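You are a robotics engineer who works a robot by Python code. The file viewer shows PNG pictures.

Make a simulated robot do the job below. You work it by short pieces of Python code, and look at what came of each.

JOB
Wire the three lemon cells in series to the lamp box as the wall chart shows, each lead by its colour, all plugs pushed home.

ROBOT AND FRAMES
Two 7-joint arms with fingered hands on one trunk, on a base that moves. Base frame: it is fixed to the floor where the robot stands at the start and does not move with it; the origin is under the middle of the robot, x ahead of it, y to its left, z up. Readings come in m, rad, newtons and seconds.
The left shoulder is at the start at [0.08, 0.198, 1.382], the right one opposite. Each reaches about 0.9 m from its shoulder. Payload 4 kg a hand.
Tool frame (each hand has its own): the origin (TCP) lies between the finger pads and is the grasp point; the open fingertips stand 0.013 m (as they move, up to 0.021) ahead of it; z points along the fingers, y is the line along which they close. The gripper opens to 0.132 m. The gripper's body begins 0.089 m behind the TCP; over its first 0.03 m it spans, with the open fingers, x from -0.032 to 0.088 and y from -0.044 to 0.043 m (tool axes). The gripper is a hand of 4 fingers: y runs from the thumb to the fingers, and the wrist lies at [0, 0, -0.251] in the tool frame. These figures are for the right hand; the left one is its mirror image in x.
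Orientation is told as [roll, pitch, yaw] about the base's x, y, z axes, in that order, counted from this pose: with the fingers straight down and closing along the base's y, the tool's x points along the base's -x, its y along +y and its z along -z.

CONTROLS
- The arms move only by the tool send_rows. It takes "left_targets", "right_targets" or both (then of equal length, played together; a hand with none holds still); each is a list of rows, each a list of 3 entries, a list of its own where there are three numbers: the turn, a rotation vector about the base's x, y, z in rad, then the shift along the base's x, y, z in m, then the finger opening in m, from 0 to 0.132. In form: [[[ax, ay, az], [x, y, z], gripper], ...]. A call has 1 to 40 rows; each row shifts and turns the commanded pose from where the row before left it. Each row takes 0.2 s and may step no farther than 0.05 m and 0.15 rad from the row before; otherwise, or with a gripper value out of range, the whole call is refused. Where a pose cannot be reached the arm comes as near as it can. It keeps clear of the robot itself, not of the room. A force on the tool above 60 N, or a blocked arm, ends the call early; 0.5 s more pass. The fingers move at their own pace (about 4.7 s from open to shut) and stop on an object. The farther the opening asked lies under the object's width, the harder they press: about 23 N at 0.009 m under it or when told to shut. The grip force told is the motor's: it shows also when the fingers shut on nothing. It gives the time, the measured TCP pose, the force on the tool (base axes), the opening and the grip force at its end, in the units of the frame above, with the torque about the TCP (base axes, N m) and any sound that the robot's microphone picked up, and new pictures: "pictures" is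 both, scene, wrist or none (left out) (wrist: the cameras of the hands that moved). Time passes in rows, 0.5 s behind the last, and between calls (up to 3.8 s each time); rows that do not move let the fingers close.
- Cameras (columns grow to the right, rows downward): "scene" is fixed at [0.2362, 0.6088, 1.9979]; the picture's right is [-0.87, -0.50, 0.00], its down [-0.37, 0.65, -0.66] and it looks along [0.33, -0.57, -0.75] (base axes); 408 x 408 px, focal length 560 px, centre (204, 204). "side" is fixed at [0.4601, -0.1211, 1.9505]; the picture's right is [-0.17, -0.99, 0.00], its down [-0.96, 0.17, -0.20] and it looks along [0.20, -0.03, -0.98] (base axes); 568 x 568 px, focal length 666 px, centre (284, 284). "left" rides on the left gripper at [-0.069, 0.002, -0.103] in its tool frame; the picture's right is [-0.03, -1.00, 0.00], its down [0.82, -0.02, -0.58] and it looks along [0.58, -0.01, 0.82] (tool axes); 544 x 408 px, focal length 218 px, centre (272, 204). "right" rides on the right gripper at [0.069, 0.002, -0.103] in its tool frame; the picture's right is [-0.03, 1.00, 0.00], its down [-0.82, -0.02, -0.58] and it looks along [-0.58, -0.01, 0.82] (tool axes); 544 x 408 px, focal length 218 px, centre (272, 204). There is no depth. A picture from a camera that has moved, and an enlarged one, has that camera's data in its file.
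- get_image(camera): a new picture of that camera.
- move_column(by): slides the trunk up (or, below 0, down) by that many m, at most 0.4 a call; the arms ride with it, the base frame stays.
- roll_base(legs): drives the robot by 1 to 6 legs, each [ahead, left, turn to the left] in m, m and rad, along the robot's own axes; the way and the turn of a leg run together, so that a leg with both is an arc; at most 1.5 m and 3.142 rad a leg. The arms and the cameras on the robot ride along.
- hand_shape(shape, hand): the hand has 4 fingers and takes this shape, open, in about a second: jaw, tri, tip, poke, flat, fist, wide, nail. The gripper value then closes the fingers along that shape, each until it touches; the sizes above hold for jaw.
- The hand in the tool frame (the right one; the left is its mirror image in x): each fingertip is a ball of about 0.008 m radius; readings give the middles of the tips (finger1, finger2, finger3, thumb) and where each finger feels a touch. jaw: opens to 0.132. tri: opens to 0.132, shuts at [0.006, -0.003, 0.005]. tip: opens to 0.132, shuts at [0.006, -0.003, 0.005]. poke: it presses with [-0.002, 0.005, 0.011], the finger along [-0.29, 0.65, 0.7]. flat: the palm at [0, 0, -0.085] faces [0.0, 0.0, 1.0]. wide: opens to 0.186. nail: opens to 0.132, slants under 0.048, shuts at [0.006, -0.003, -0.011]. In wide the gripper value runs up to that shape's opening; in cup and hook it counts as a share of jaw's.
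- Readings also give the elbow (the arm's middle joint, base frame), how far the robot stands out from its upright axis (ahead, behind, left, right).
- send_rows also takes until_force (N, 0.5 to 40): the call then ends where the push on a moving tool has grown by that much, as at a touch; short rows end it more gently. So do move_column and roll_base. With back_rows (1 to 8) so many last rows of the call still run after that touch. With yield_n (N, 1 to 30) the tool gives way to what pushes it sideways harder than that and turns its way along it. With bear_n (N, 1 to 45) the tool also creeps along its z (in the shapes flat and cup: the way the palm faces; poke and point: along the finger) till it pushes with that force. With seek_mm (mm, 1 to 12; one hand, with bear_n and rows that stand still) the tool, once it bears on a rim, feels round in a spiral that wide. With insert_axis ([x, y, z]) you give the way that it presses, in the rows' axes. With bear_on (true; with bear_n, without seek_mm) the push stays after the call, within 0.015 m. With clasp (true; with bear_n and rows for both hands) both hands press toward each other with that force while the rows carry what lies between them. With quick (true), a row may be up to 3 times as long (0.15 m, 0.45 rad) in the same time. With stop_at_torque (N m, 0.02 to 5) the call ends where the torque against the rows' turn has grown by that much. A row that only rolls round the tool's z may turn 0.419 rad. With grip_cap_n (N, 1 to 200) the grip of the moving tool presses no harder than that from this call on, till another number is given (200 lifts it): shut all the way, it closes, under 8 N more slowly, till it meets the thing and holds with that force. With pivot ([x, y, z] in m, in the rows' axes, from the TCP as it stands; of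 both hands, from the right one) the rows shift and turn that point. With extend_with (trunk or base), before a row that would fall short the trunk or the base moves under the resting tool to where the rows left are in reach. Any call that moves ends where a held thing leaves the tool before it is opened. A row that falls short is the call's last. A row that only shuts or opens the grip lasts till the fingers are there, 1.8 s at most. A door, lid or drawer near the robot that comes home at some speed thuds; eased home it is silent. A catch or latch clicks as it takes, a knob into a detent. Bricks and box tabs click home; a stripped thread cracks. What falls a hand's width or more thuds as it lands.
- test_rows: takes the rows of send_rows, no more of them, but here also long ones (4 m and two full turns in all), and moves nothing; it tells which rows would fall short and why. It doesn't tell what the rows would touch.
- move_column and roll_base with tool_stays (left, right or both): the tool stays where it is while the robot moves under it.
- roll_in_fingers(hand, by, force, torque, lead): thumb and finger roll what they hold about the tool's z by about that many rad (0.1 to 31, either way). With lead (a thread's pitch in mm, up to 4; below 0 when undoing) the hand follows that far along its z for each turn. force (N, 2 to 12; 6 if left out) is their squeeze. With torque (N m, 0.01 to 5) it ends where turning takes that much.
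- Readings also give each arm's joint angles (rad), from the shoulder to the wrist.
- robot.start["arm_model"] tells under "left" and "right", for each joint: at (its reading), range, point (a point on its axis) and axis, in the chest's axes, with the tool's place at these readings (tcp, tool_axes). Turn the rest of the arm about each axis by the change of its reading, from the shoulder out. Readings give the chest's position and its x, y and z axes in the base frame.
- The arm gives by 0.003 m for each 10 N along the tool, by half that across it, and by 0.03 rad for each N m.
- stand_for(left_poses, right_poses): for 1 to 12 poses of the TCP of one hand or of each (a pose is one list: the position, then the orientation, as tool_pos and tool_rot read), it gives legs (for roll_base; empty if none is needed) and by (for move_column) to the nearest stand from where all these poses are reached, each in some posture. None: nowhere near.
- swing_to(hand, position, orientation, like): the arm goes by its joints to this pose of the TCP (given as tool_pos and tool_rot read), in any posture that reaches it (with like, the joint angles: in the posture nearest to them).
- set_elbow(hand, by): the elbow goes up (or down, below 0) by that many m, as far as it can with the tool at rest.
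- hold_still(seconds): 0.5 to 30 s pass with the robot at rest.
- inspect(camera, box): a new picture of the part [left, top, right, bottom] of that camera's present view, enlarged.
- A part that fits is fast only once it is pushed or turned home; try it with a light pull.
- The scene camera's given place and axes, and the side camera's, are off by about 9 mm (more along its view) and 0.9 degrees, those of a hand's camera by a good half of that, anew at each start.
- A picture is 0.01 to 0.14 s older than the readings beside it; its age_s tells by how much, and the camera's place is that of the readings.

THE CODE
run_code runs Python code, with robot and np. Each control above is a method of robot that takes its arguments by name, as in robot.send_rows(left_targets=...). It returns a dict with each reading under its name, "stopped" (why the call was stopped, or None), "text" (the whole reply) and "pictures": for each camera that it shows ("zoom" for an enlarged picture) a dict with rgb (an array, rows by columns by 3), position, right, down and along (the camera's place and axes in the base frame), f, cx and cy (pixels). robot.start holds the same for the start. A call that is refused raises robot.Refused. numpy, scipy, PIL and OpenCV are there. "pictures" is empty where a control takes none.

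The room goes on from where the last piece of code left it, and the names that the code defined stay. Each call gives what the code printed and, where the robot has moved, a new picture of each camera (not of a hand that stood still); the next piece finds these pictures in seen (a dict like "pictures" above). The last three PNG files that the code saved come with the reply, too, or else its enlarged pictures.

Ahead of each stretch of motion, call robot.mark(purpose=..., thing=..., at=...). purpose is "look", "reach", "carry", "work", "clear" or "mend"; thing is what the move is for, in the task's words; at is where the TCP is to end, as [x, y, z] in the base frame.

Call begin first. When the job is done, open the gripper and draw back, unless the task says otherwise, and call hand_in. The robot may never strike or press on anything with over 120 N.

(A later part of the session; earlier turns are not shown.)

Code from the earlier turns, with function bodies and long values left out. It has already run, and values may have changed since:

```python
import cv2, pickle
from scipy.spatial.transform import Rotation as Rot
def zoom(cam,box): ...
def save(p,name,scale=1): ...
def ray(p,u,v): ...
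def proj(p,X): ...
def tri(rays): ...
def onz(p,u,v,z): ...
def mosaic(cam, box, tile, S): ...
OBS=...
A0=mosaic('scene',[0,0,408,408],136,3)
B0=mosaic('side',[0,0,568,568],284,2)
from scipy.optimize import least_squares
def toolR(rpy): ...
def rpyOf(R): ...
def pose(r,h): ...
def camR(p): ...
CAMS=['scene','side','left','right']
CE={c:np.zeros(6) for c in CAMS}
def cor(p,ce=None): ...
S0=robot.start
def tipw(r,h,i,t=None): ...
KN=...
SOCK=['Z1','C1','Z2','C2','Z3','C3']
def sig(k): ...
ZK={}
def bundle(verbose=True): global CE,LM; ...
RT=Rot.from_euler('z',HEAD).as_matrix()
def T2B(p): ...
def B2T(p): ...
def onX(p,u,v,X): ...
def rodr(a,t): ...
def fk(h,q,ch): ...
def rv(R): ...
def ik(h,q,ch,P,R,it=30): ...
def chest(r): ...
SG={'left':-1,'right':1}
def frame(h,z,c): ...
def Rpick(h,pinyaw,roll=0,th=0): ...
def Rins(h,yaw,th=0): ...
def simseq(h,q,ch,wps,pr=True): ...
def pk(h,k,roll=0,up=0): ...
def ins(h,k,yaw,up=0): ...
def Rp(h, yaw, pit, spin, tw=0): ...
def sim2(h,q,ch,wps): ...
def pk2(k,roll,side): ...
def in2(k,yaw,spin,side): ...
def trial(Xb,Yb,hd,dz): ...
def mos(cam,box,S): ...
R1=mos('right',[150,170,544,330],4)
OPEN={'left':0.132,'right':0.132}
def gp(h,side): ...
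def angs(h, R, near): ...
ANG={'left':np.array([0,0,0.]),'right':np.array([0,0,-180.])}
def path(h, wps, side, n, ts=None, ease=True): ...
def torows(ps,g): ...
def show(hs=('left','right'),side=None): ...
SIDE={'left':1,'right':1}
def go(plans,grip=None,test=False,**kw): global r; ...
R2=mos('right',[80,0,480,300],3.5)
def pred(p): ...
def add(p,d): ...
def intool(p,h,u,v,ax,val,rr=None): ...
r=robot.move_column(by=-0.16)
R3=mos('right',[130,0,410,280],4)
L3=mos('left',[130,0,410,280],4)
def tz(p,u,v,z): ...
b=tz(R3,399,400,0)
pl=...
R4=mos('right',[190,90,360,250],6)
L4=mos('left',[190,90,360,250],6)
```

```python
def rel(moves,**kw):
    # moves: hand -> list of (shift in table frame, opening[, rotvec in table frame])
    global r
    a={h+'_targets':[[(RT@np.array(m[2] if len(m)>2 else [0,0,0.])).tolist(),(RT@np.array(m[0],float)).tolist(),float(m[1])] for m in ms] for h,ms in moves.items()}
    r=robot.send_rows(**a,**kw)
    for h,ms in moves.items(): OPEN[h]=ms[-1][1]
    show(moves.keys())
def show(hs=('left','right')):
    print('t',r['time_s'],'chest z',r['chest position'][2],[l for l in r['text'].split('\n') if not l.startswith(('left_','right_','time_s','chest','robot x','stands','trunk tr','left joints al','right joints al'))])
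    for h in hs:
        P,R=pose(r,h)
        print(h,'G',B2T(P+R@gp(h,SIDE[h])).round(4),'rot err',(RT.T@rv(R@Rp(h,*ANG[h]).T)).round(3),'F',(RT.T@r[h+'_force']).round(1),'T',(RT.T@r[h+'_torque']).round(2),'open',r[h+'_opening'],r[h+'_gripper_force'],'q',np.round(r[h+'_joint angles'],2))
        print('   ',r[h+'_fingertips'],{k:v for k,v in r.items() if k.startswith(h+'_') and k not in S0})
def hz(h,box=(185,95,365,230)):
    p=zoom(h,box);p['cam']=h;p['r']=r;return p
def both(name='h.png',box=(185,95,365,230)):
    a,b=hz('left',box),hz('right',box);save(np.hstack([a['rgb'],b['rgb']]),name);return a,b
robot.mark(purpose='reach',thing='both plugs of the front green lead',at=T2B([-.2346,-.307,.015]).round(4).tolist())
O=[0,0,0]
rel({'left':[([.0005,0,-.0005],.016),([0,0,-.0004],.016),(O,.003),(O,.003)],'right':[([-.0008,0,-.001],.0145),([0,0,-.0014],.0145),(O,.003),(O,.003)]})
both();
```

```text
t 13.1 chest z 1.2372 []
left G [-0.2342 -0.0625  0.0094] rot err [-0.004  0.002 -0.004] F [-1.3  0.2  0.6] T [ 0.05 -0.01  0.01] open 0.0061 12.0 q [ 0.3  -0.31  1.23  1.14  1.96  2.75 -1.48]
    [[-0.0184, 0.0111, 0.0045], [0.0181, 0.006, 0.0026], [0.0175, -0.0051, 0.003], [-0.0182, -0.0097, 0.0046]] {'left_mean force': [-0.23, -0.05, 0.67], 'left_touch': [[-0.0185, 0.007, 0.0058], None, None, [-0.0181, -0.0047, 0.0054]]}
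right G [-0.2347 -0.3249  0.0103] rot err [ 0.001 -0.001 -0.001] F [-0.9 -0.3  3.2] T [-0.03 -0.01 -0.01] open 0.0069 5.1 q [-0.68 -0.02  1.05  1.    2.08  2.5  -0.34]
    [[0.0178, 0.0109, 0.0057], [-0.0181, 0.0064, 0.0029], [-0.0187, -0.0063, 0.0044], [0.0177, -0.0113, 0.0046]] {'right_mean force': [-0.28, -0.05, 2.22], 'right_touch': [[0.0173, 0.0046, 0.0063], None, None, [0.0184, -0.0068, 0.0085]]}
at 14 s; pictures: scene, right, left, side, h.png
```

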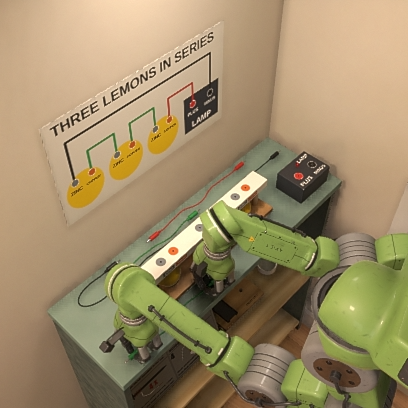

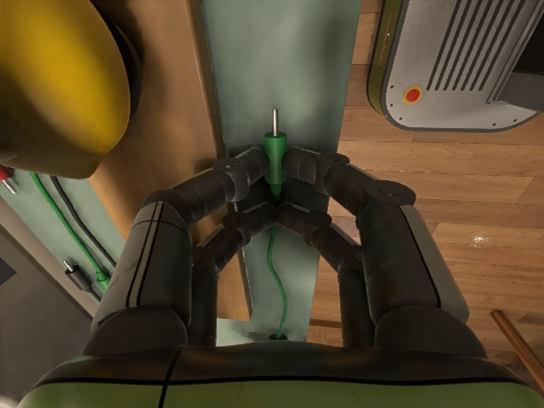

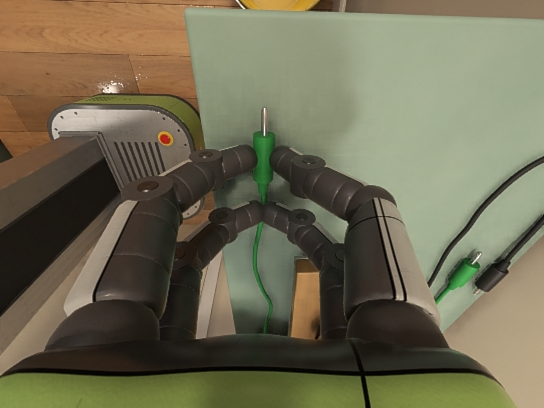

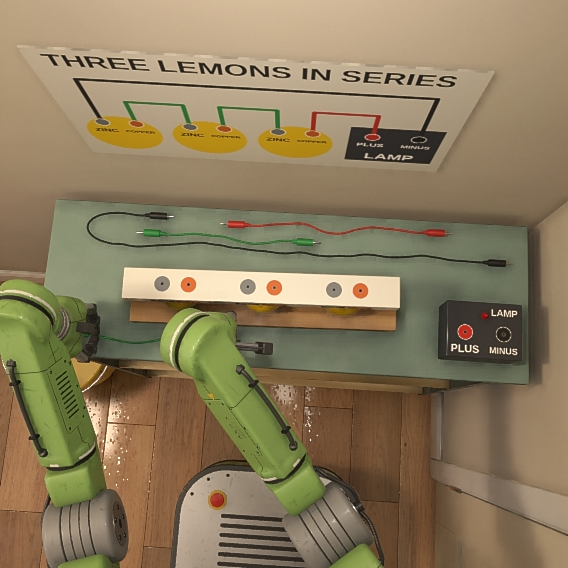

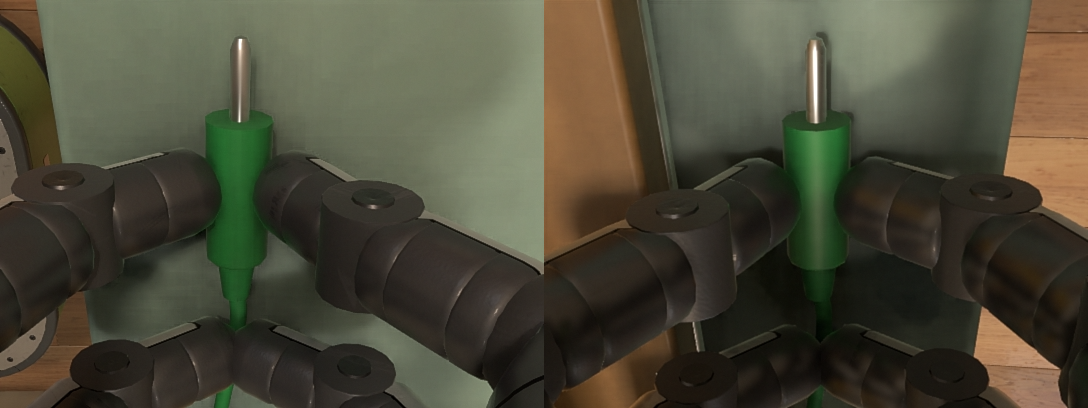

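```python
def tcp_at(h,G,a,side=None):
    R=Rp(h,*a);return (T2B(G)-R@gp(h,side or SIDE[h])).round(4).tolist()
robot.mark(purpose='carry',thing='front green lead',at=tcp_at('left',B2T(LM['C1'])+[0,0,.014],[0,90,180]))
pl={'left':path('left',[([-.238,-.068,.045],[0,6,90])],1,6),'right':path('right',[([-.241,-.325,.045],[0,10,-90])],1,6)}
go(pl)
both();
```

```text
t 15.3 chest z 1.239 []
left G [-0.2373 -0.0675  0.0451] rot err [0.003 0.001 0.005] F [-0.2 -0.7  0.8] T [ 0.    0.   -0.04] open 0.0041 4.3 q [ 0.3  -0.44  1.4   1.15  2.    2.72 -1.44]
    [[-0.0181, 0.0117, 0.005], [0.0175, 0.0054, 0.0043], [0.0177, -0.0052, 0.0042], [-0.0185, -0.0108, 0.0058]] {'left_touch': [[-0.018, 0.0058, 0.007], None, None, [-0.018, -0.0043, 0.0077]]}
right G [-0.2416 -0.3256  0.0427] rot err [-0.001  0.006 -0.002] F [-0.1  0.4  0.9] T [-0.    0.01  0.01] open 0.006 4.7 q [-0.7  -0.04  1.09  1.08  1.92  2.64 -0.46]
    [[0.0178, 0.0109, 0.0057], [-0.0185, 0.0075, 0.0043], [-0.018, -0.0056, 0.0026], [0.0177, -0.0113, 0.0046]] {'right_touch': [[0.0176, 0.0059, 0.0084], None, None, [0.0184, -0.0045, 0.0085]]}
at 15 s; pictures: scene, right, left, side, h.png
```

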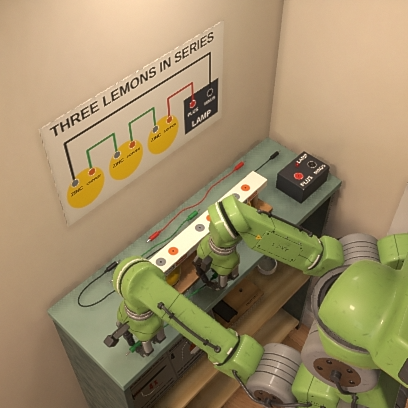

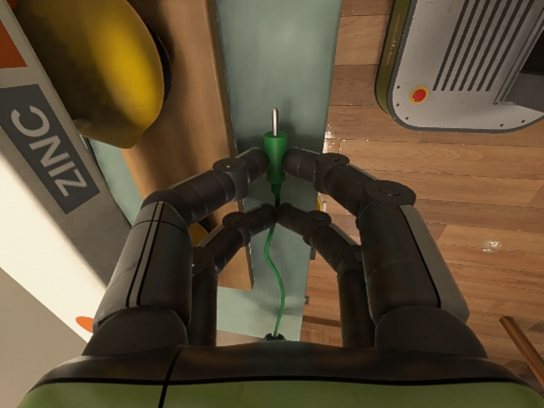

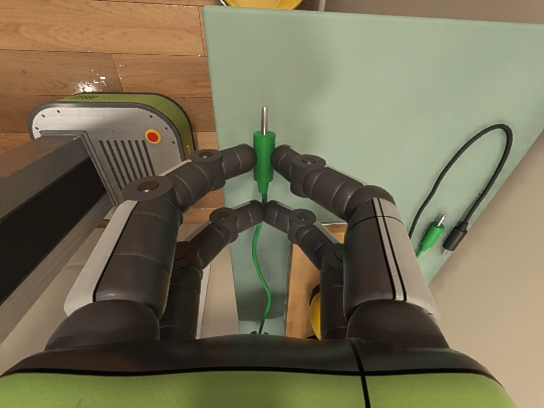

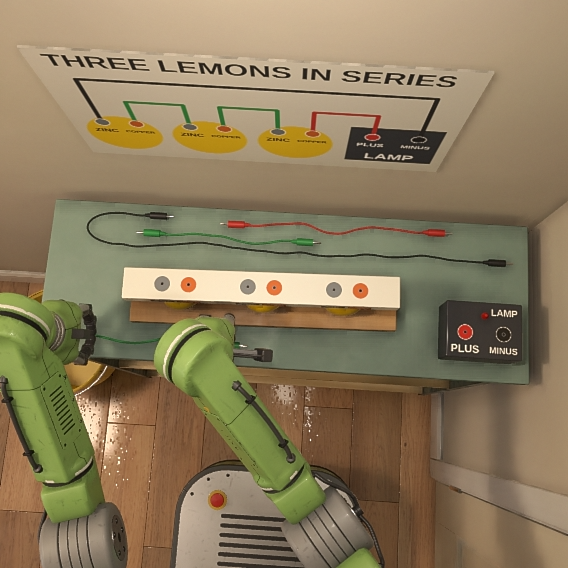

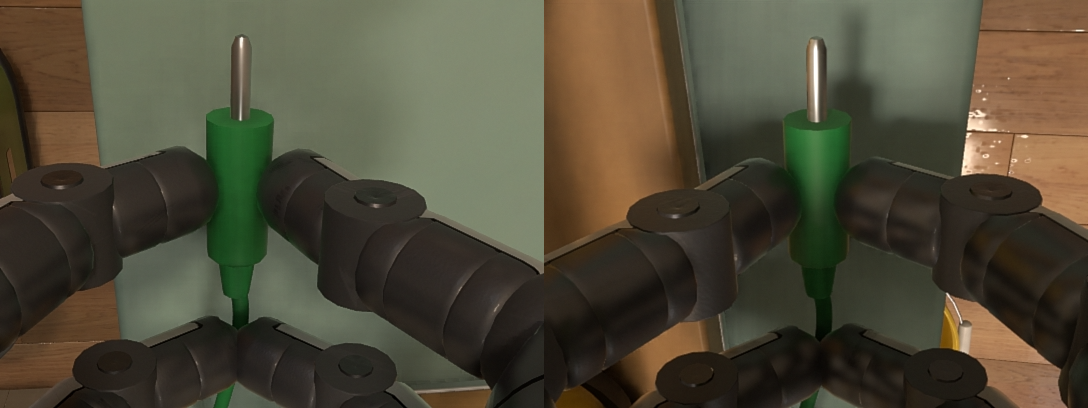

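```python
pl={'left':path('left',[([-.243,-.115,.13],[0,42,125]),([-.222,-.185,.178],[2,74,162]),([-.195,-.225,.184],[4,90,180])],1,20,ts=[.42,.78,1]),
    'right':path('right',[([-.247,-.333,.13],[5,45,-125]),([-.21,-.347,.182],[11,75,-162]),([-.162,-.3526,.184],[14,90,-180])],1,20,ts=[.42,.78,1])}
go(pl,test=True)
```

```text
max step 0.137 0.014 every row is in reach
left fingertips at the last pose, as now bent (base frame): [[0.657, 0.022, 1.034], [0.657, 0.028, 1.07], [0.659, 0.039, 1.07], [0.662, 0.044, 1.034]]
right fingertips at the last pose, as now bent (base frame): [[0.663, -0.087, 1.035], [0.662, -0.091, 1.071], [0.661, -0.104, 1.071], [0.663, -0.109, 1.035]]
at 15 s; pictures: scene, side
```

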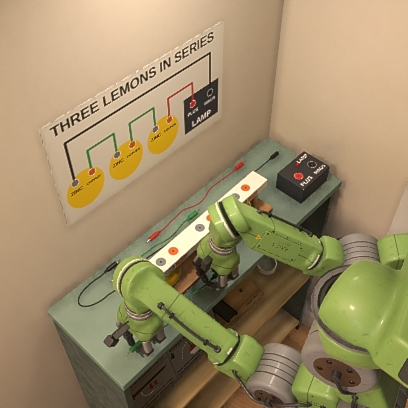

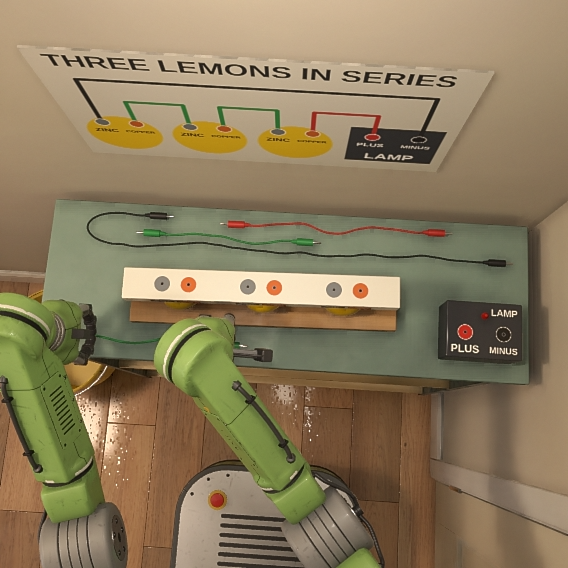

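```python
go(pl)
R5=mos('right',[0,0,544,230],3)
L5=mos('left',[0,0,544,230],3)
save(np.vstack([L5['rgb'],R5['rgb']]),'lr5.png',0.85)
def fz(cam,X,half):
    c=proj(cor({'scene':A0,'side':B0}[cam]),X)/{'scene':3,'side':2}[cam]
    w={'scene':408,'side':568}[cam];c=np.clip(c,half,w-half).round()
    p=zoom(cam,[c[0]-half,c[1]-half,c[0]+half,c[1]+half]);p['cam']=cam;p['r']=r;return p
def fixed(X,half=48,name='f.png'):
    a,b=fz('side',X,half),fz('scene',X,int(half*408/568))
    b=dict(b,rgb=cv2.resize(np.asarray(b['rgb']).astype(np.uint8),(568,568),interpolation=cv2.INTER_CUBIC),f=b['f']*568/408,cx=b['cx']*568/408+568,cy=b['cy']*568/408)
    im=np.hstack([a['rgb'],b['rgb']]);a['rgb']=b['rgb']=im
    save(im,name);return a,b
F1=fixed(T2B([-.17,-.30,.2]),60)
```

```text
t 19.9 chest z 1.2281 []
left G [-0.1961 -0.2262  0.1836] rot err [ 0.006 -0.001  0.002] F [ 0.6 -0.6  0.3] T [ 0.01 -0.02  0.01] open 0.0025 1.1 q [-0.3  -0.69  0.48  2.32  2.29  0.75  1.93]
    [[-0.0184, 0.0127, 0.0063], [0.0183, 0.0087, 0.0037], [0.0181, -0.0086, 0.0048], [-0.0185, -0.0108, 0.0058]] {'left_touch': [[-0.0182, 0.0063, 0.0081], None, None, [-0.0187, -0.0053, 0.0079]]}
right G [-0.1619 -0.3529  0.1857] rot err [-0.006  0.001 -0.008] F [ 0.1  0.  -0.5] T [-0.01 -0.04  0.02] open 0.006 5.0 q [-0.7  -0.31  0.41  2.09  2.2   0.89  1.89]
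    [[0.0178, 0.0109, 0.0057], [-0.0185, 0.0075, 0.0043], [-0.018, -0.0056, 0.0026], [0.0177, -0.0113, 0.0046]] {'right_touch': [[0.018, 0.0042, 0.0076], None, None, [0.0182, -0.005, 0.0079]]}
at 20 s; pictures: scene, right, left, side, lr5.png, f.png
```

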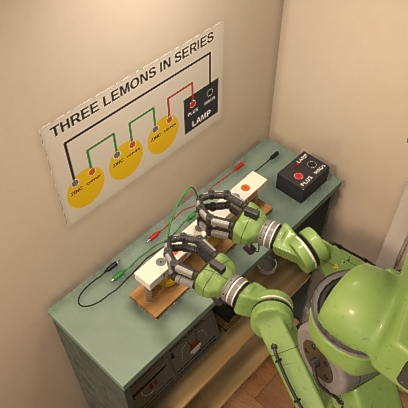

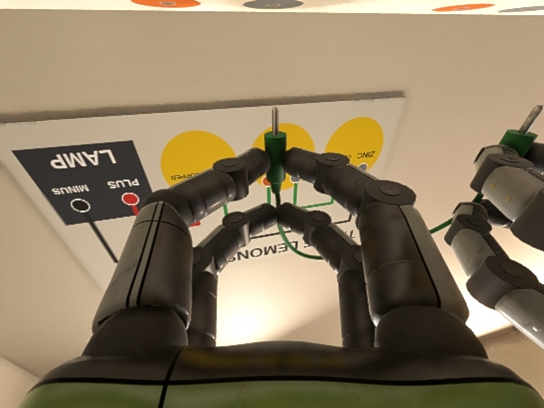

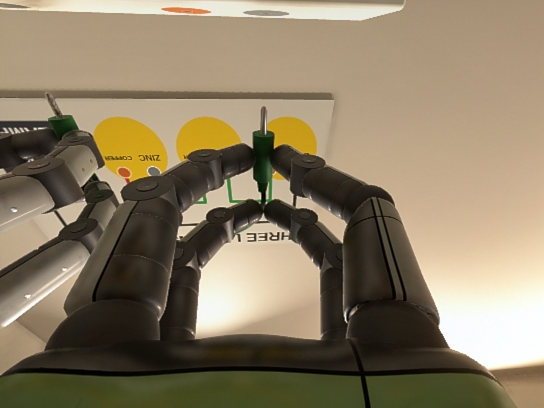

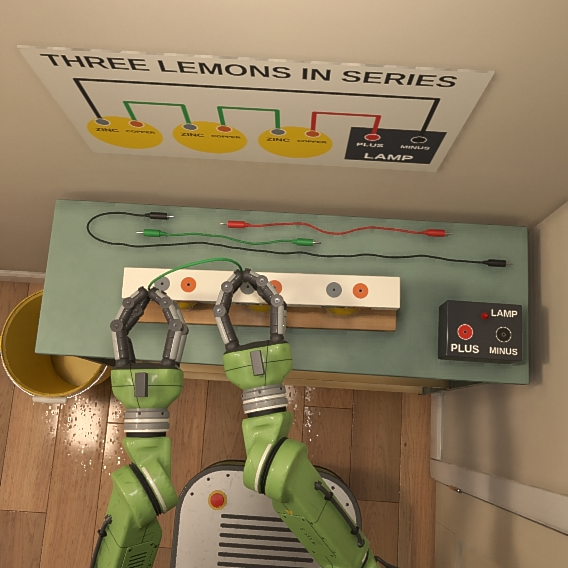

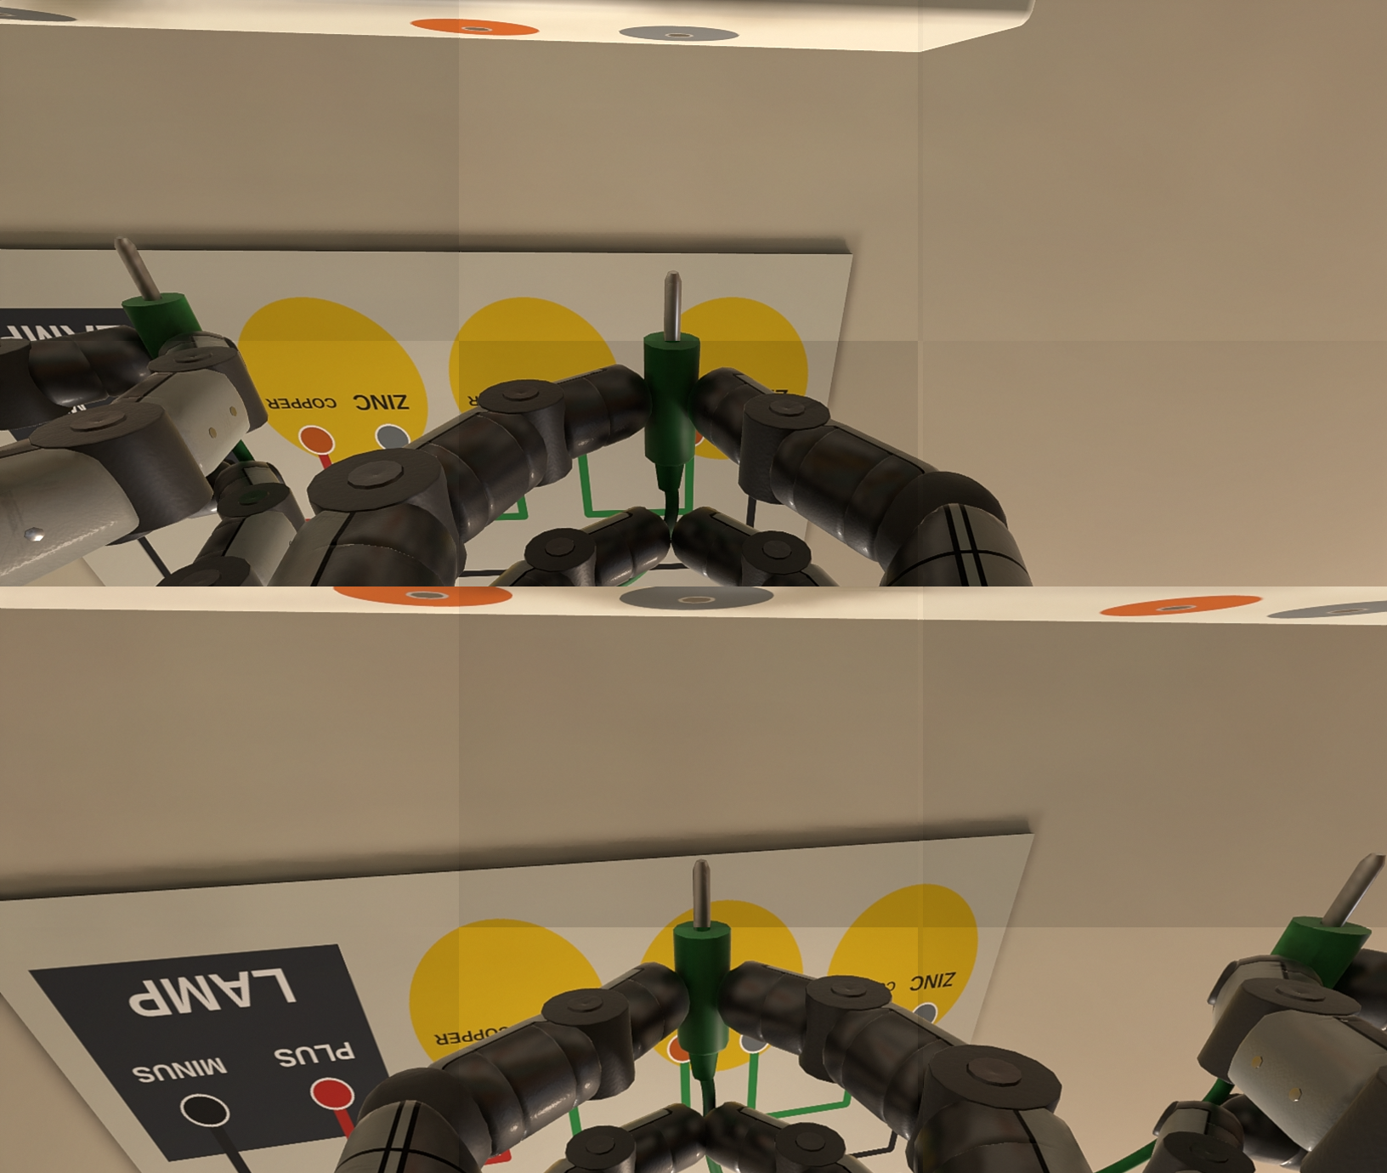

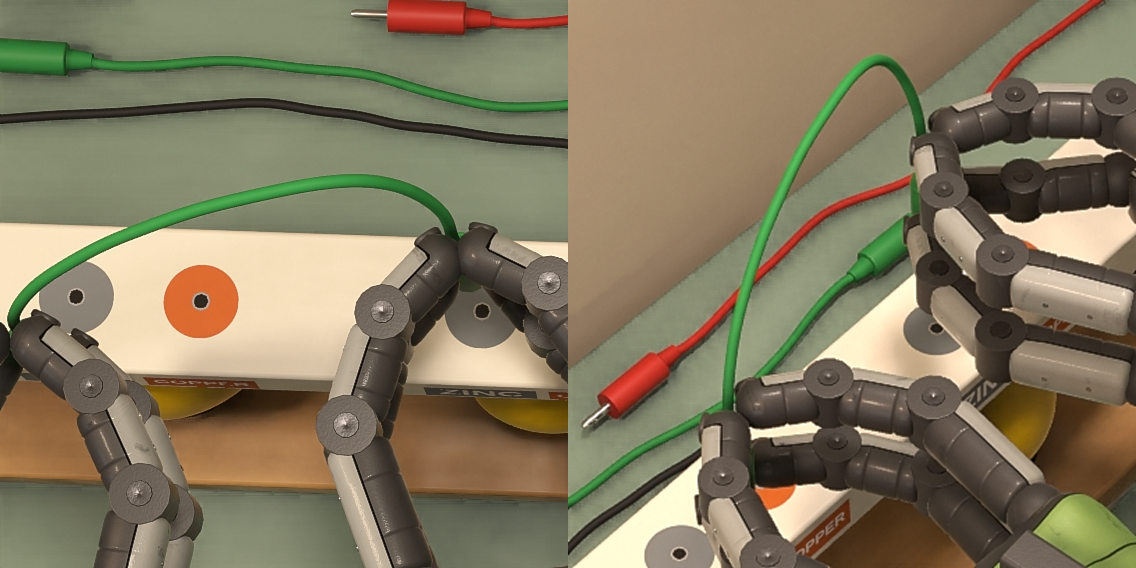

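```python
s_=1/.85
add(L5,{'Z1':(679*s_,35*s_),'C1':(476*s_,29*s_),'chZ3':(392*s_,437*s_),'aLt':(673*s_,271.5*s_),'aLf':(672*s_,340*s_),'aRt':(120.5*s_,237.5*s_),'aRf':(153*s_,299*s_)})
add(R5,{k:(u*s_,v*s_-690) for k,(u,v) in {'C2':(426,595),'Z2':(696,600),'C1':(1177,608),'Z1':(1346,611),'chM':(205,1111),'aRt':(701,860.5),'aRf':(702,929),'aLt':(1381,855.5),'aLf':(1332,925)}.items()})
PO={}
def cor(p,ce=None,po=None):
    e=(ce or CE)[p['cam']];R=camR(p)
    U,_,Vt=np.linalg.svd(R);R=U@Vt
    pos=np.array(p['position'])+R@e[:3];R2=R@Rot.from_rotvec(e[3:]).as_matrix()
    o=(po if po is not None else PO).get(pkey(p))
    if o is not None:
        Q=Rot.from_rotvec(o[3:]).as_matrix();c=np.array(p['position'])+0.124*R[:,2]
        pos=c+o[:3]+Q@(pos-c);R2=Q@R2
    q=dict(p);q.update(position=pos,right=R2[:,0],down=R2[:,1],along=R2[:,2]);return q
def pkey(p): return (p['cam'],)+tuple(np.round(p['position'],4))
def sig(k): return 0.0002 if k in SOCK+['P','M'] or k[0]=='a' else (0.0005 if ('_' in k or k.startswith('ch')) else 0.001)
from scipy.sparse import lil_matrix
def bundle(verbose=()):
    global CE,LM,PO
    keys=[k for k in OBS if len(OBS[k])>1]
    pks=sorted({pkey(p) for k in keys for p,_,_ in OBS[k] if p['cam'] in SG})
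    x0=np.concatenate([CE[c] for c in CAMS]+[PO.get(k,np.zeros(6)) for k in pks]+[LM[k] if k in LM else tri([ray(cor(p),u,v) for p,u,v in OBS[k]])[0] for k in keys])
    n0=24+6*len(pks)
    def un(x): return {c:x[6*i:6*i+6] for i,c in enumerate(CAMS)},{k:x[24+6*i:30+6*i] for i,k in enumerate(pks)},{k:x[n0+3*i:n0+3+3*i] for i,k in enumerate(keys)}
    def res(x,names=None):
        ce,po,L=un(x);out=[];cache={}
        def er(p,u,v,X,s,own=False):
            if (id(p),own) not in cache: cache[id(p),own]=cor(p,ce,{} if own else po)
            q=cache[id(p),own];z=(X-q['position'])@q['along']
            return (proj(q,X)-[u,v])/q['f']*z/s
        for k in keys:
            for p,u,v in OBS[k]:
                out.append(er(p,u,v,L[k],sig(k)))
                if names is not None: names.append((k,p['cam'],out[-1].round(1)))
        for p,u,v,X,s in KN:
            out.append(er(p,u,v,X,s*1.5,True))
            if names is not None: names.append(('kn',p['cam'],out[-1].round(1)))
        for c in CAMS: out.append(ce[c]/((.55 if c in SG else 1)*np.array([.006,.006,.009,.01,.01,.01])))
        for k in pks: out.append(po[k]/np.array([.0006]*3+[.002]*3))
        for g in (SOCK,['P','M'],[k for k in keys if k.endswith('_tip')],['chZ1','chZ3','chM'],['chTL','chTR'],['tFL','tFR','tBL','tBR']):
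            z=np.array([L[k][2] for k in g]);out.append((z-z.mean())/0.0002)
        d=L['C3']-L['Z1'];d=d/np.linalg.norm(d)
        for k,s in zip(SOCK[1:],[.04,.13,.17,.26,.30]): out.append((L[k]-L['Z1']-d*s)/0.0002)
        for k,(z,s) in ZK.items(): out.append([(L[k][2]-z)/s])
        return np.concatenate(out)
    s=least_squares(res,x0,loss='soft_l1',f_scale=2,x_scale=0.01,max_nfev=10)
    CE,PO,LM=un(s.x);names=[];res(s.x,names)
    sd=np.sqrt(np.diag(np.linalg.inv(s.jac.T@s.jac)))
    print('bad',[n for n in names if np.abs(n[2]).max()>2.2])
    for i,c in enumerate(CAMS): print(c,CE[c].round(4),sd[6*i:6*i+6].round(4))
    for i,k in enumerate(keys):
        if k in verbose: print(k,B2T(LM[k]).round(4),sd[n0+3*i:n0+3+3*i].round(4))
import time;t0=time.time()
bundle(SOCK+['P','M','aLt','aLf','aRt','aRf','g1L_tip']);print(time.time()-t0)
for k,v in PO.items(): print(k[0],v.round(4))
for h,p,ks in (('left',L5,['aLt','aLf']),('right',R5,['aRt','aRf'])):
    P,R=pose(r,h);print(h,[(R.T@(LM[k]-P-PO[pkey(p)][:3])).round(4) for k in ks])
```

```text
bad []
scene [-0.0055 -0.0006  0.0067  0.002  -0.0043  0.0029] [0.0023 0.002  0.0012 0.0015 0.0017 0.0012]
side [ 0.0035 -0.0005 -0.0037 -0.0021 -0.0053 -0.0006] [0.0017 0.002  0.0008 0.002  0.0016 0.0013]
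left [ 0.0034  0.0027 -0.0044 -0.0077  0.0062  0.0027] [0.0005 0.0005 0.0005 0.0019 0.0021 0.0018]
right [-0.0028  0.0032 -0.0052  0.0012  0.0041 -0.0096] [0.0004 0.0005 0.0004 0.0018 0.0015 0.0014]
Z1 [-0.1616 -0.2231  0.1186] [0.0004 0.0004 0.0004]
C1 [-0.1606 -0.263   0.1186] [0.0004 0.0004 0.0004]
Z2 [-0.158  -0.353   0.1186] [0.0004 0.0004 0.0004]
C2 [-0.1569 -0.393   0.1187] [0.0004 0.0004 0.0004]
Z3 [-0.1544 -0.4829  0.1187] [0.0004 0.0004 0.0004]
C3 [-0.1533 -0.5229  0.1187] [0.0005 0.0004 0.0004]
P [-0.1969 -0.6958  0.0607] [0.0006 0.0005 0.0006]
M [-0.1971 -0.7559  0.0607] [0.0007 0.0006 0.0006]
g1L_tip [-0.2334 -0.0359  0.0063] [0.0006 0.0005 0.0006]
aLt [-0.1906 -0.2256  0.157 ] [0.0005 0.0004 0.0004]
aLf [-0.1902 -0.2258  0.1706] [0.0005 0.0004 0.0004]
aRt [-0.1564 -0.3519  0.1574] [0.0005 0.0004 0.0004]
aRf [-0.1565 -0.3517  0.171 ] [0.0005 0.0004 0.0004]
2.2544267177581787
left [-0.0006 -0.0001  0.0007  0.001  -0.0011 -0.0002]
left [-0.0002 -0.0001  0.     -0.0001  0.0003 -0.0001]
left [ 0.0005  0.0006 -0.0001  0.0001 -0.0005  0.0008]
right [-0.0002  0.0001 -0.      0.0001  0.0001 -0.0002]
right [-0.0004 -0.     -0.0002 -0.001   0.0003  0.0006]
right [ 0.0006  0.0008 -0.0001  0.0007 -0.0001  0.0024]
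right [ 0.0003 -0.0005  0.0003 -0.0003 -0.0011  0.0005]
left [array([-0.0453, -0.0003,  0.0111]), array([-0.0317, -0.0002,  0.0116])]
right [array([ 0.0463, -0.0009,  0.0101]), array([ 0.0326, -0.0009,  0.01  ])]
at 20 s; pictures: none, as the robot has not moved
```

```python
def steps(d,n,o,rot=(0,0,0)):
    v=np.ones(n)
    if n>=4: v[[0,-1]]=.5
    v/=v.sum();return [(np.array(d)*w,o,np.array(rot)*w) for w in v]
robot.mark(purpose='carry',thing='green plug to zinc socket of lemon 2',at=tcp_at('right',B2T(LM['Z2'])+[-.005,-.001,.014],[14,90,-180]))
rel({'right':steps([-.0016,-.0011,-.032],5,.003,[.004,0,0])})
R6=mos('right',[180,60,544,170],4)
L6=mos('left',[0,0,364,170],4)
save(np.vstack([L6['rgb'],R6['rgb']]),'lr.png')
F2=fixed(LM['Z2']+[0,0,.02],48)
P,R=pose(r,'right');X=P+R@np.array([0.0463,-0.0009,0.0101]);print(B2T(X),proj(cor(L6),X),proj(cor(R6),X))
```

```text
t 21.3 chest z 1.2281 []
right G [-0.1636 -0.3525  0.1534] rot err [ 0.001 -0.005 -0.008] F [-0.8  0.   0.9] T [ 0.01  0.02 -0.01] open 0.006 4.8 q [-0.7  -0.32  0.34  2.07  2.14  0.79  2.04]
    [[0.0178, 0.0109, 0.0057], [-0.0185, 0.0075, 0.0043], [-0.018, -0.0056, 0.0026], [0.0177, -0.0113, 0.0046]] {'right_touch': [[0.0187, 0.0047, 0.0086], None, None, [0.0183, -0.0055, 0.0072]]}
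[-0.15831084 -0.35211041  0.12514911] [24.22153674 95.66706768] [384.21879414 181.35741166]
at 21 s; pictures: scene, right, left, side, lr.png, f.png
```

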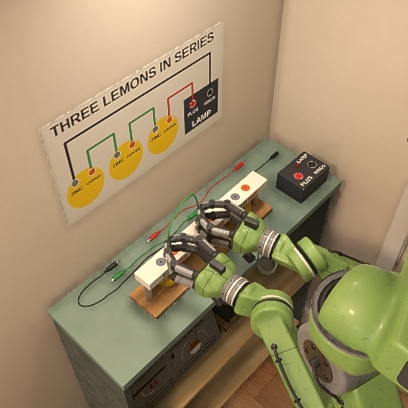

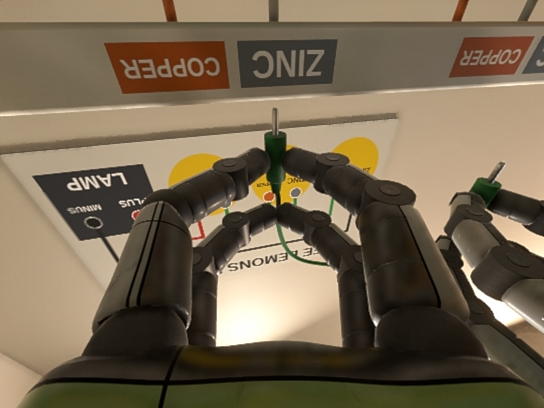

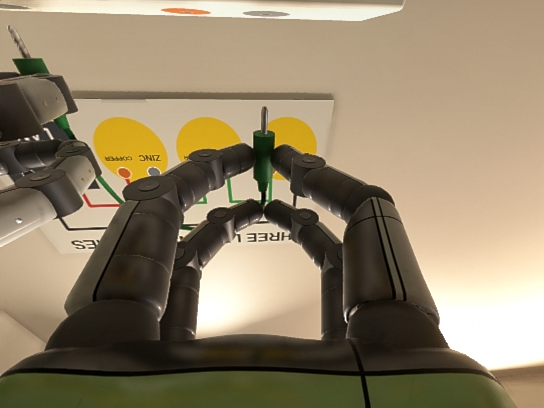

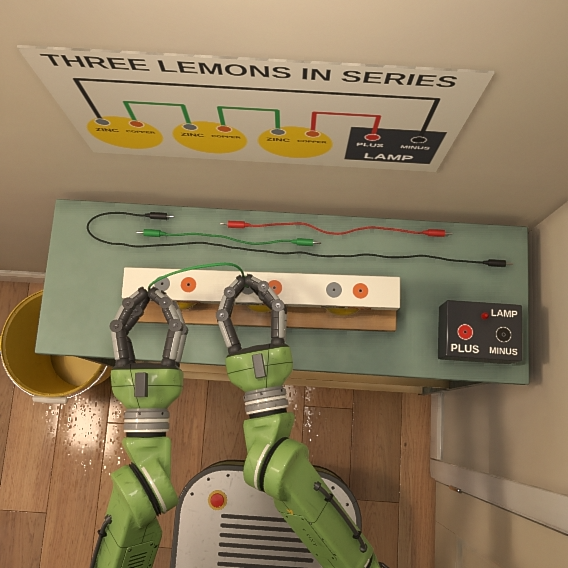

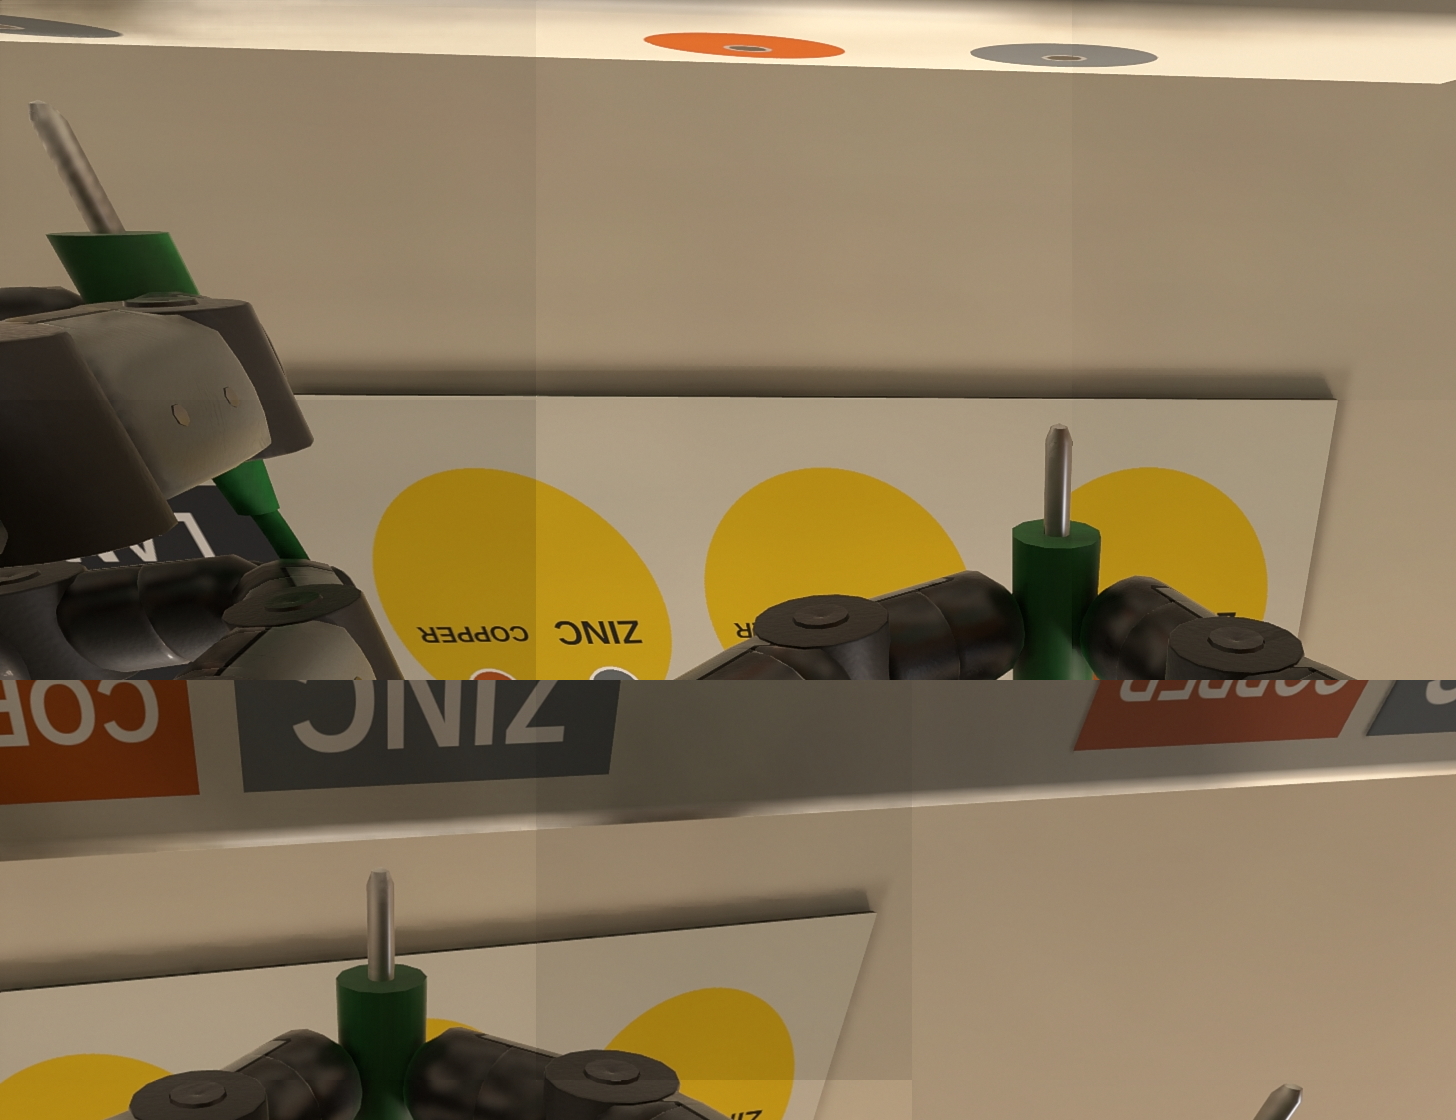

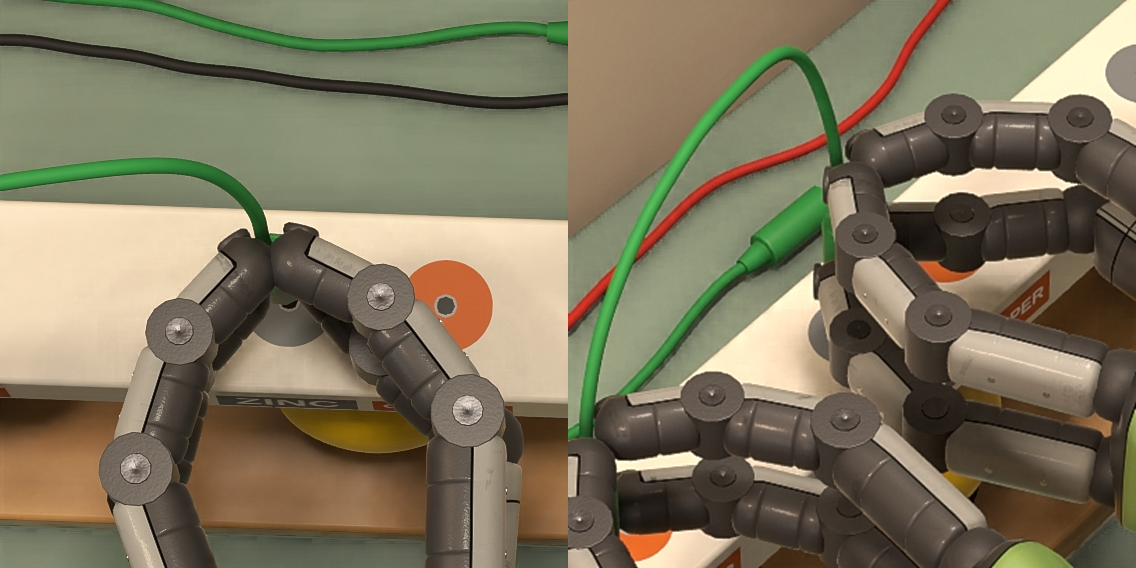

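```python
def tr(*obs):
    X,e=tri([ray(cor(p),u,v) for p,u,v in obs]);return B2T(X).round(4),np.round(e,4)
print(tr((L6,37,103),(R6,379,193)),tr((L6,108,234),(R6,381,298)),B2T(LM['Z2']))
print(proj(cor(L6),LM['Z2']),proj(cor(L6),LM['C1']),proj(cor(L6),LM['Z1']),pkey(L6),pkey(L5))
MT={}
for h in SG:
    P,R=pose(S0,h);p=S0['pictures'][h];MT[h]=(R.T@(p['position']-P),R.T@camR(p))
def ppose(p):
    t,M=MT[p['cam']];R=camR(p)@M.T;U,_,Vt=np.linalg.svd(R);R=U@Vt;return p['position']-R@t,R
for p in (R3,L3,R5,L5,R6,L6):
    P,R=ppose(p);P2,R2_=pose(p['r'],p['cam']);print(p['cam'],(RT.T@(P-P2)).round(4),rv(R@R2_.T).round(4))
g=robot.get_image(camera='right');print(g.keys(),g['text'])
```

```text
(array([-0.1569, -0.3524,  0.1263]), array([0.0005, 0.0005])) (array([-0.1568, -0.3522,  0.1399]), array([0.0004, 0.0004])) [-0.15801579 -0.35295765  0.11864641]
[-18.4413425   25.58069907] [745.6439973   53.28264559] [1063.54319802   64.7362271 ] ('left', np.float64(0.5525), np.float64(0.0498), np.float64(0.9819)) ('left', np.float64(0.5525), np.float64(0.0498), np.float64(0.982))
right [ 0.0009  0.0002 -0.0006] [-0.0044  0.0001 -0.0003]
left [-0.0001  0.0016 -0.0011] [-0.0018  0.0046 -0.0013]
right [ 0.0008  0.0007 -0.0011] [ 0.0001  0.0023 -0.0006]
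left [ 0.0009  0.001  -0.001 ] [-0.0019  0.001  -0.0008]
right [0.0015 0.0005 0.0001] [-0.0006  0.0023 -0.0001]
left [ 0.0009  0.0009 -0.001 ] [ 0.0004 -0.0001 -0.0018]
dict_keys(['stopped', 'text', 'taken', 'pictures']) taken
at 21 s; pictures: none, as the robot has not moved
```

```python
PO[pkey(L6)]=PO[pkey(L5)]
print(proj(cor(L6),LM['Z2']),proj(cor(L6),LM['C1']),proj(cor(L6),LM['Z1']))
print(tr((L6,37,103),(R6,379,193)),tr((L6,108,234),(R6,381,298)),B2T(LM['Z2']))
# disc of Z2 as seen from the left camera
ring=np.array([LM['Z2']+0.012*np.array([np.cos(a),np.sin(a),0]) for a in np.linspace(0,6.28,100)]);print(proj(cor(L6),ring)[:,0].max())
ring=np.array([LM['C1']+0.012*np.array([np.cos(a),np.sin(a),0]) for a in np.linspace(0,6.28,100)]);print(proj(cor(L6),ring)[:,0].min(),proj(cor(L6),ring)[:,0].max())
R7=mos('right',[60,0,544,240],3);save(R7,'r.png');pred(R7)
for k in ('C2','Z2','C1','Z1'): print(k,proj(cor(R7),LM[k]-[0,0,.03]))
```

```text
[-15.7441875   20.21779071] [747.10843216  46.97983543] [1064.82196421   58.05729838]
(array([-0.1574, -0.3525,  0.1265]), array([0.0002, 0.0002])) (array([-0.1572, -0.3524,  0.1401]), array([0., 0.])) [-0.15801579 -0.35295765  0.11864641]
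119.63423206350058
643.2823513342006 845.2558592557266
right {'Z1': [1298.0, 239.0], 'C1': [1121.0, 248.0], 'Z2': [642.0, 273.0], 'C2': [386.0, 286.0], 'barBL': [1405.0, 216.0], 'chZ1': [897.0, 553.0], 'chM': [103.0, 667.0], 'chZ3': [497.0, 609.0], 'chTL': [863.0, 696.0], 'aLt': [1330.0, 486.0], 'aLf': [1287.0, 546.0], 'aRt': [648.0, 488.0], 'aRf': [649.0, 548.0]}
C2 [329.6121276   23.29523051]
Z2 [640.33341843  26.28732146]
C1 [1199.65115842   31.60920408]
Z1 [1400.87239056   33.48816244]
at 21 s; pictures: r.png
```

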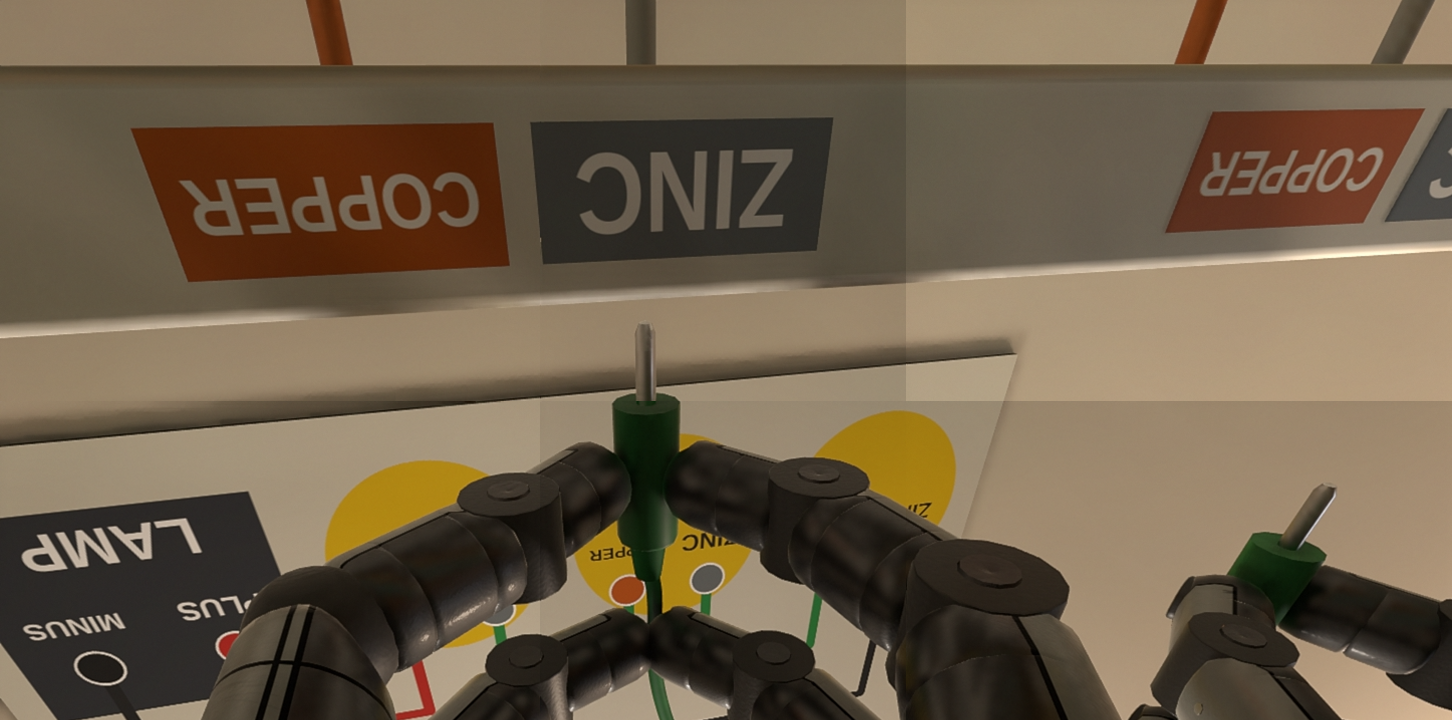

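```python
robot.mark(purpose='work',thing='green plug into zinc socket of lemon 2',at=tcp_at('right',B2T(LM['Z2'])+[-.005,-.001,.014],[14,90,-180]))
rel({'right':steps([-.0006,-.0004,-.005],2,.003)+steps([0,0,-.0175],10,.003)},until_force=5)
a=hz('left',(0,0,180,135));b=hz('right',(185,80,365,215));save(np.hstack([a['rgb'],b['rgb']]),'h.png')
```

```text
t 24.0 chest z 1.2276 []
right G [-0.1649 -0.3552  0.1333] rot err [ 0.002 -0.004 -0.006] F [-3.1  0.4  3.4] T [0.01 0.03 0.03] open 0.0045 5.0 q [-0.71 -0.32  0.29  2.05  2.09  0.73  2.14]
    [[0.018, 0.0078, 0.0045], [-0.0182, 0.0057, 0.0039], [-0.018, -0.0056, 0.0026], [0.0186, -0.0073, 0.0041]] {'right_touch': [[0.0212, 0.0039, 0.0103], None, None, [0.0189, -0.0028, 0.0084]]}
at 24 s; pictures: scene, right, left, side, h.png
```

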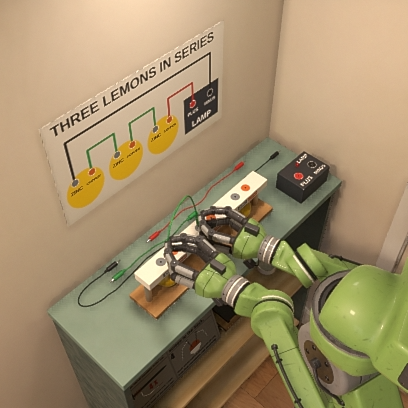

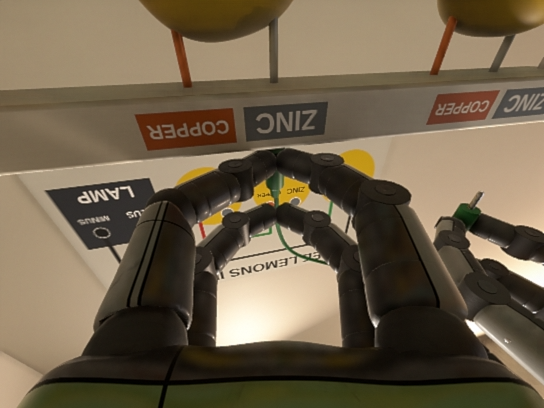

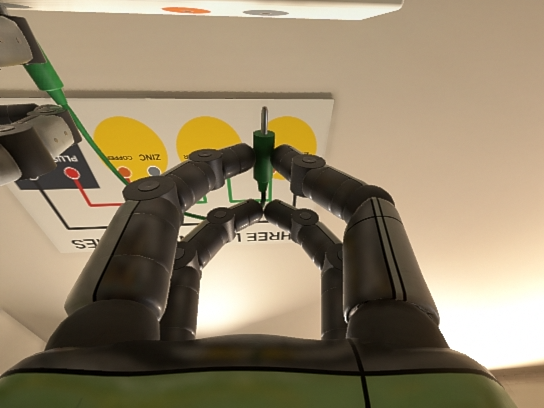

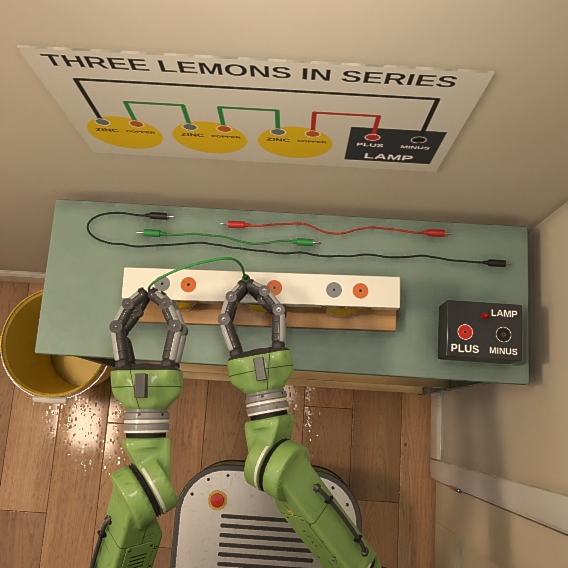

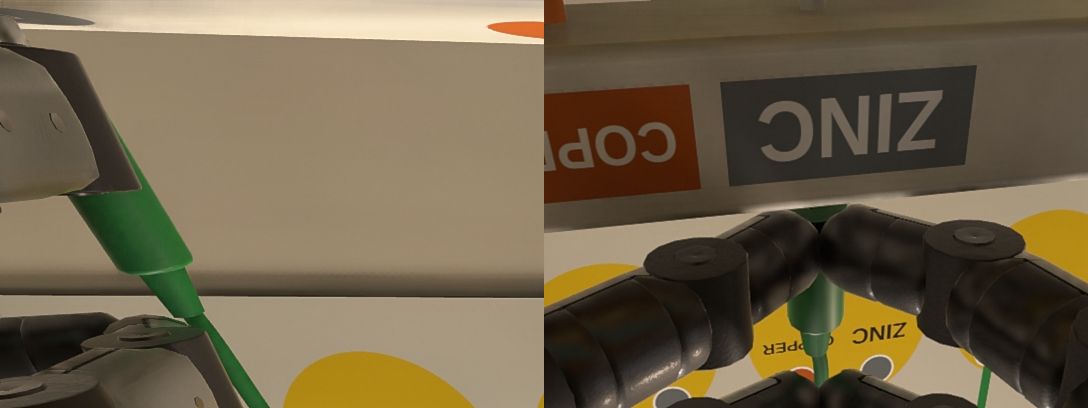

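```python
PO[pkey(a)]=PO[pkey(L5)]
print('top',tr((a,155,261),(b,816-544,324)),'tail',tr((a,187,311),(b,819-544,355)),B2T(LM['Z2']))
F3=fixed(LM['Z2']+[0,0,.02],30)
a=hz('left',(0,0,90,68));b=hz('right',(230,135,320,203));save(np.hstack([a['rgb'],b['rgb']]),'h.png')
F4=fixed(LM['Z3']+[0,-.02,0],48,'g.png');print([proj(cor(F4[0]),LM[k]) for k in ('Z3','C3')])
```

```text
top (array([-0.1541, -0.3517,  0.155 ]), array([0.001, 0.001])) tail (array([-0.1533, -0.351 ,  0.1641]), array([0.0008, 0.0008])) [-0.15801579 -0.35295765  0.11864641]
[array([207.00379627, 294.61800593]), array([364.12538223, 300.39222087])]
at 24 s; pictures: f.png, h.png, g.png
```

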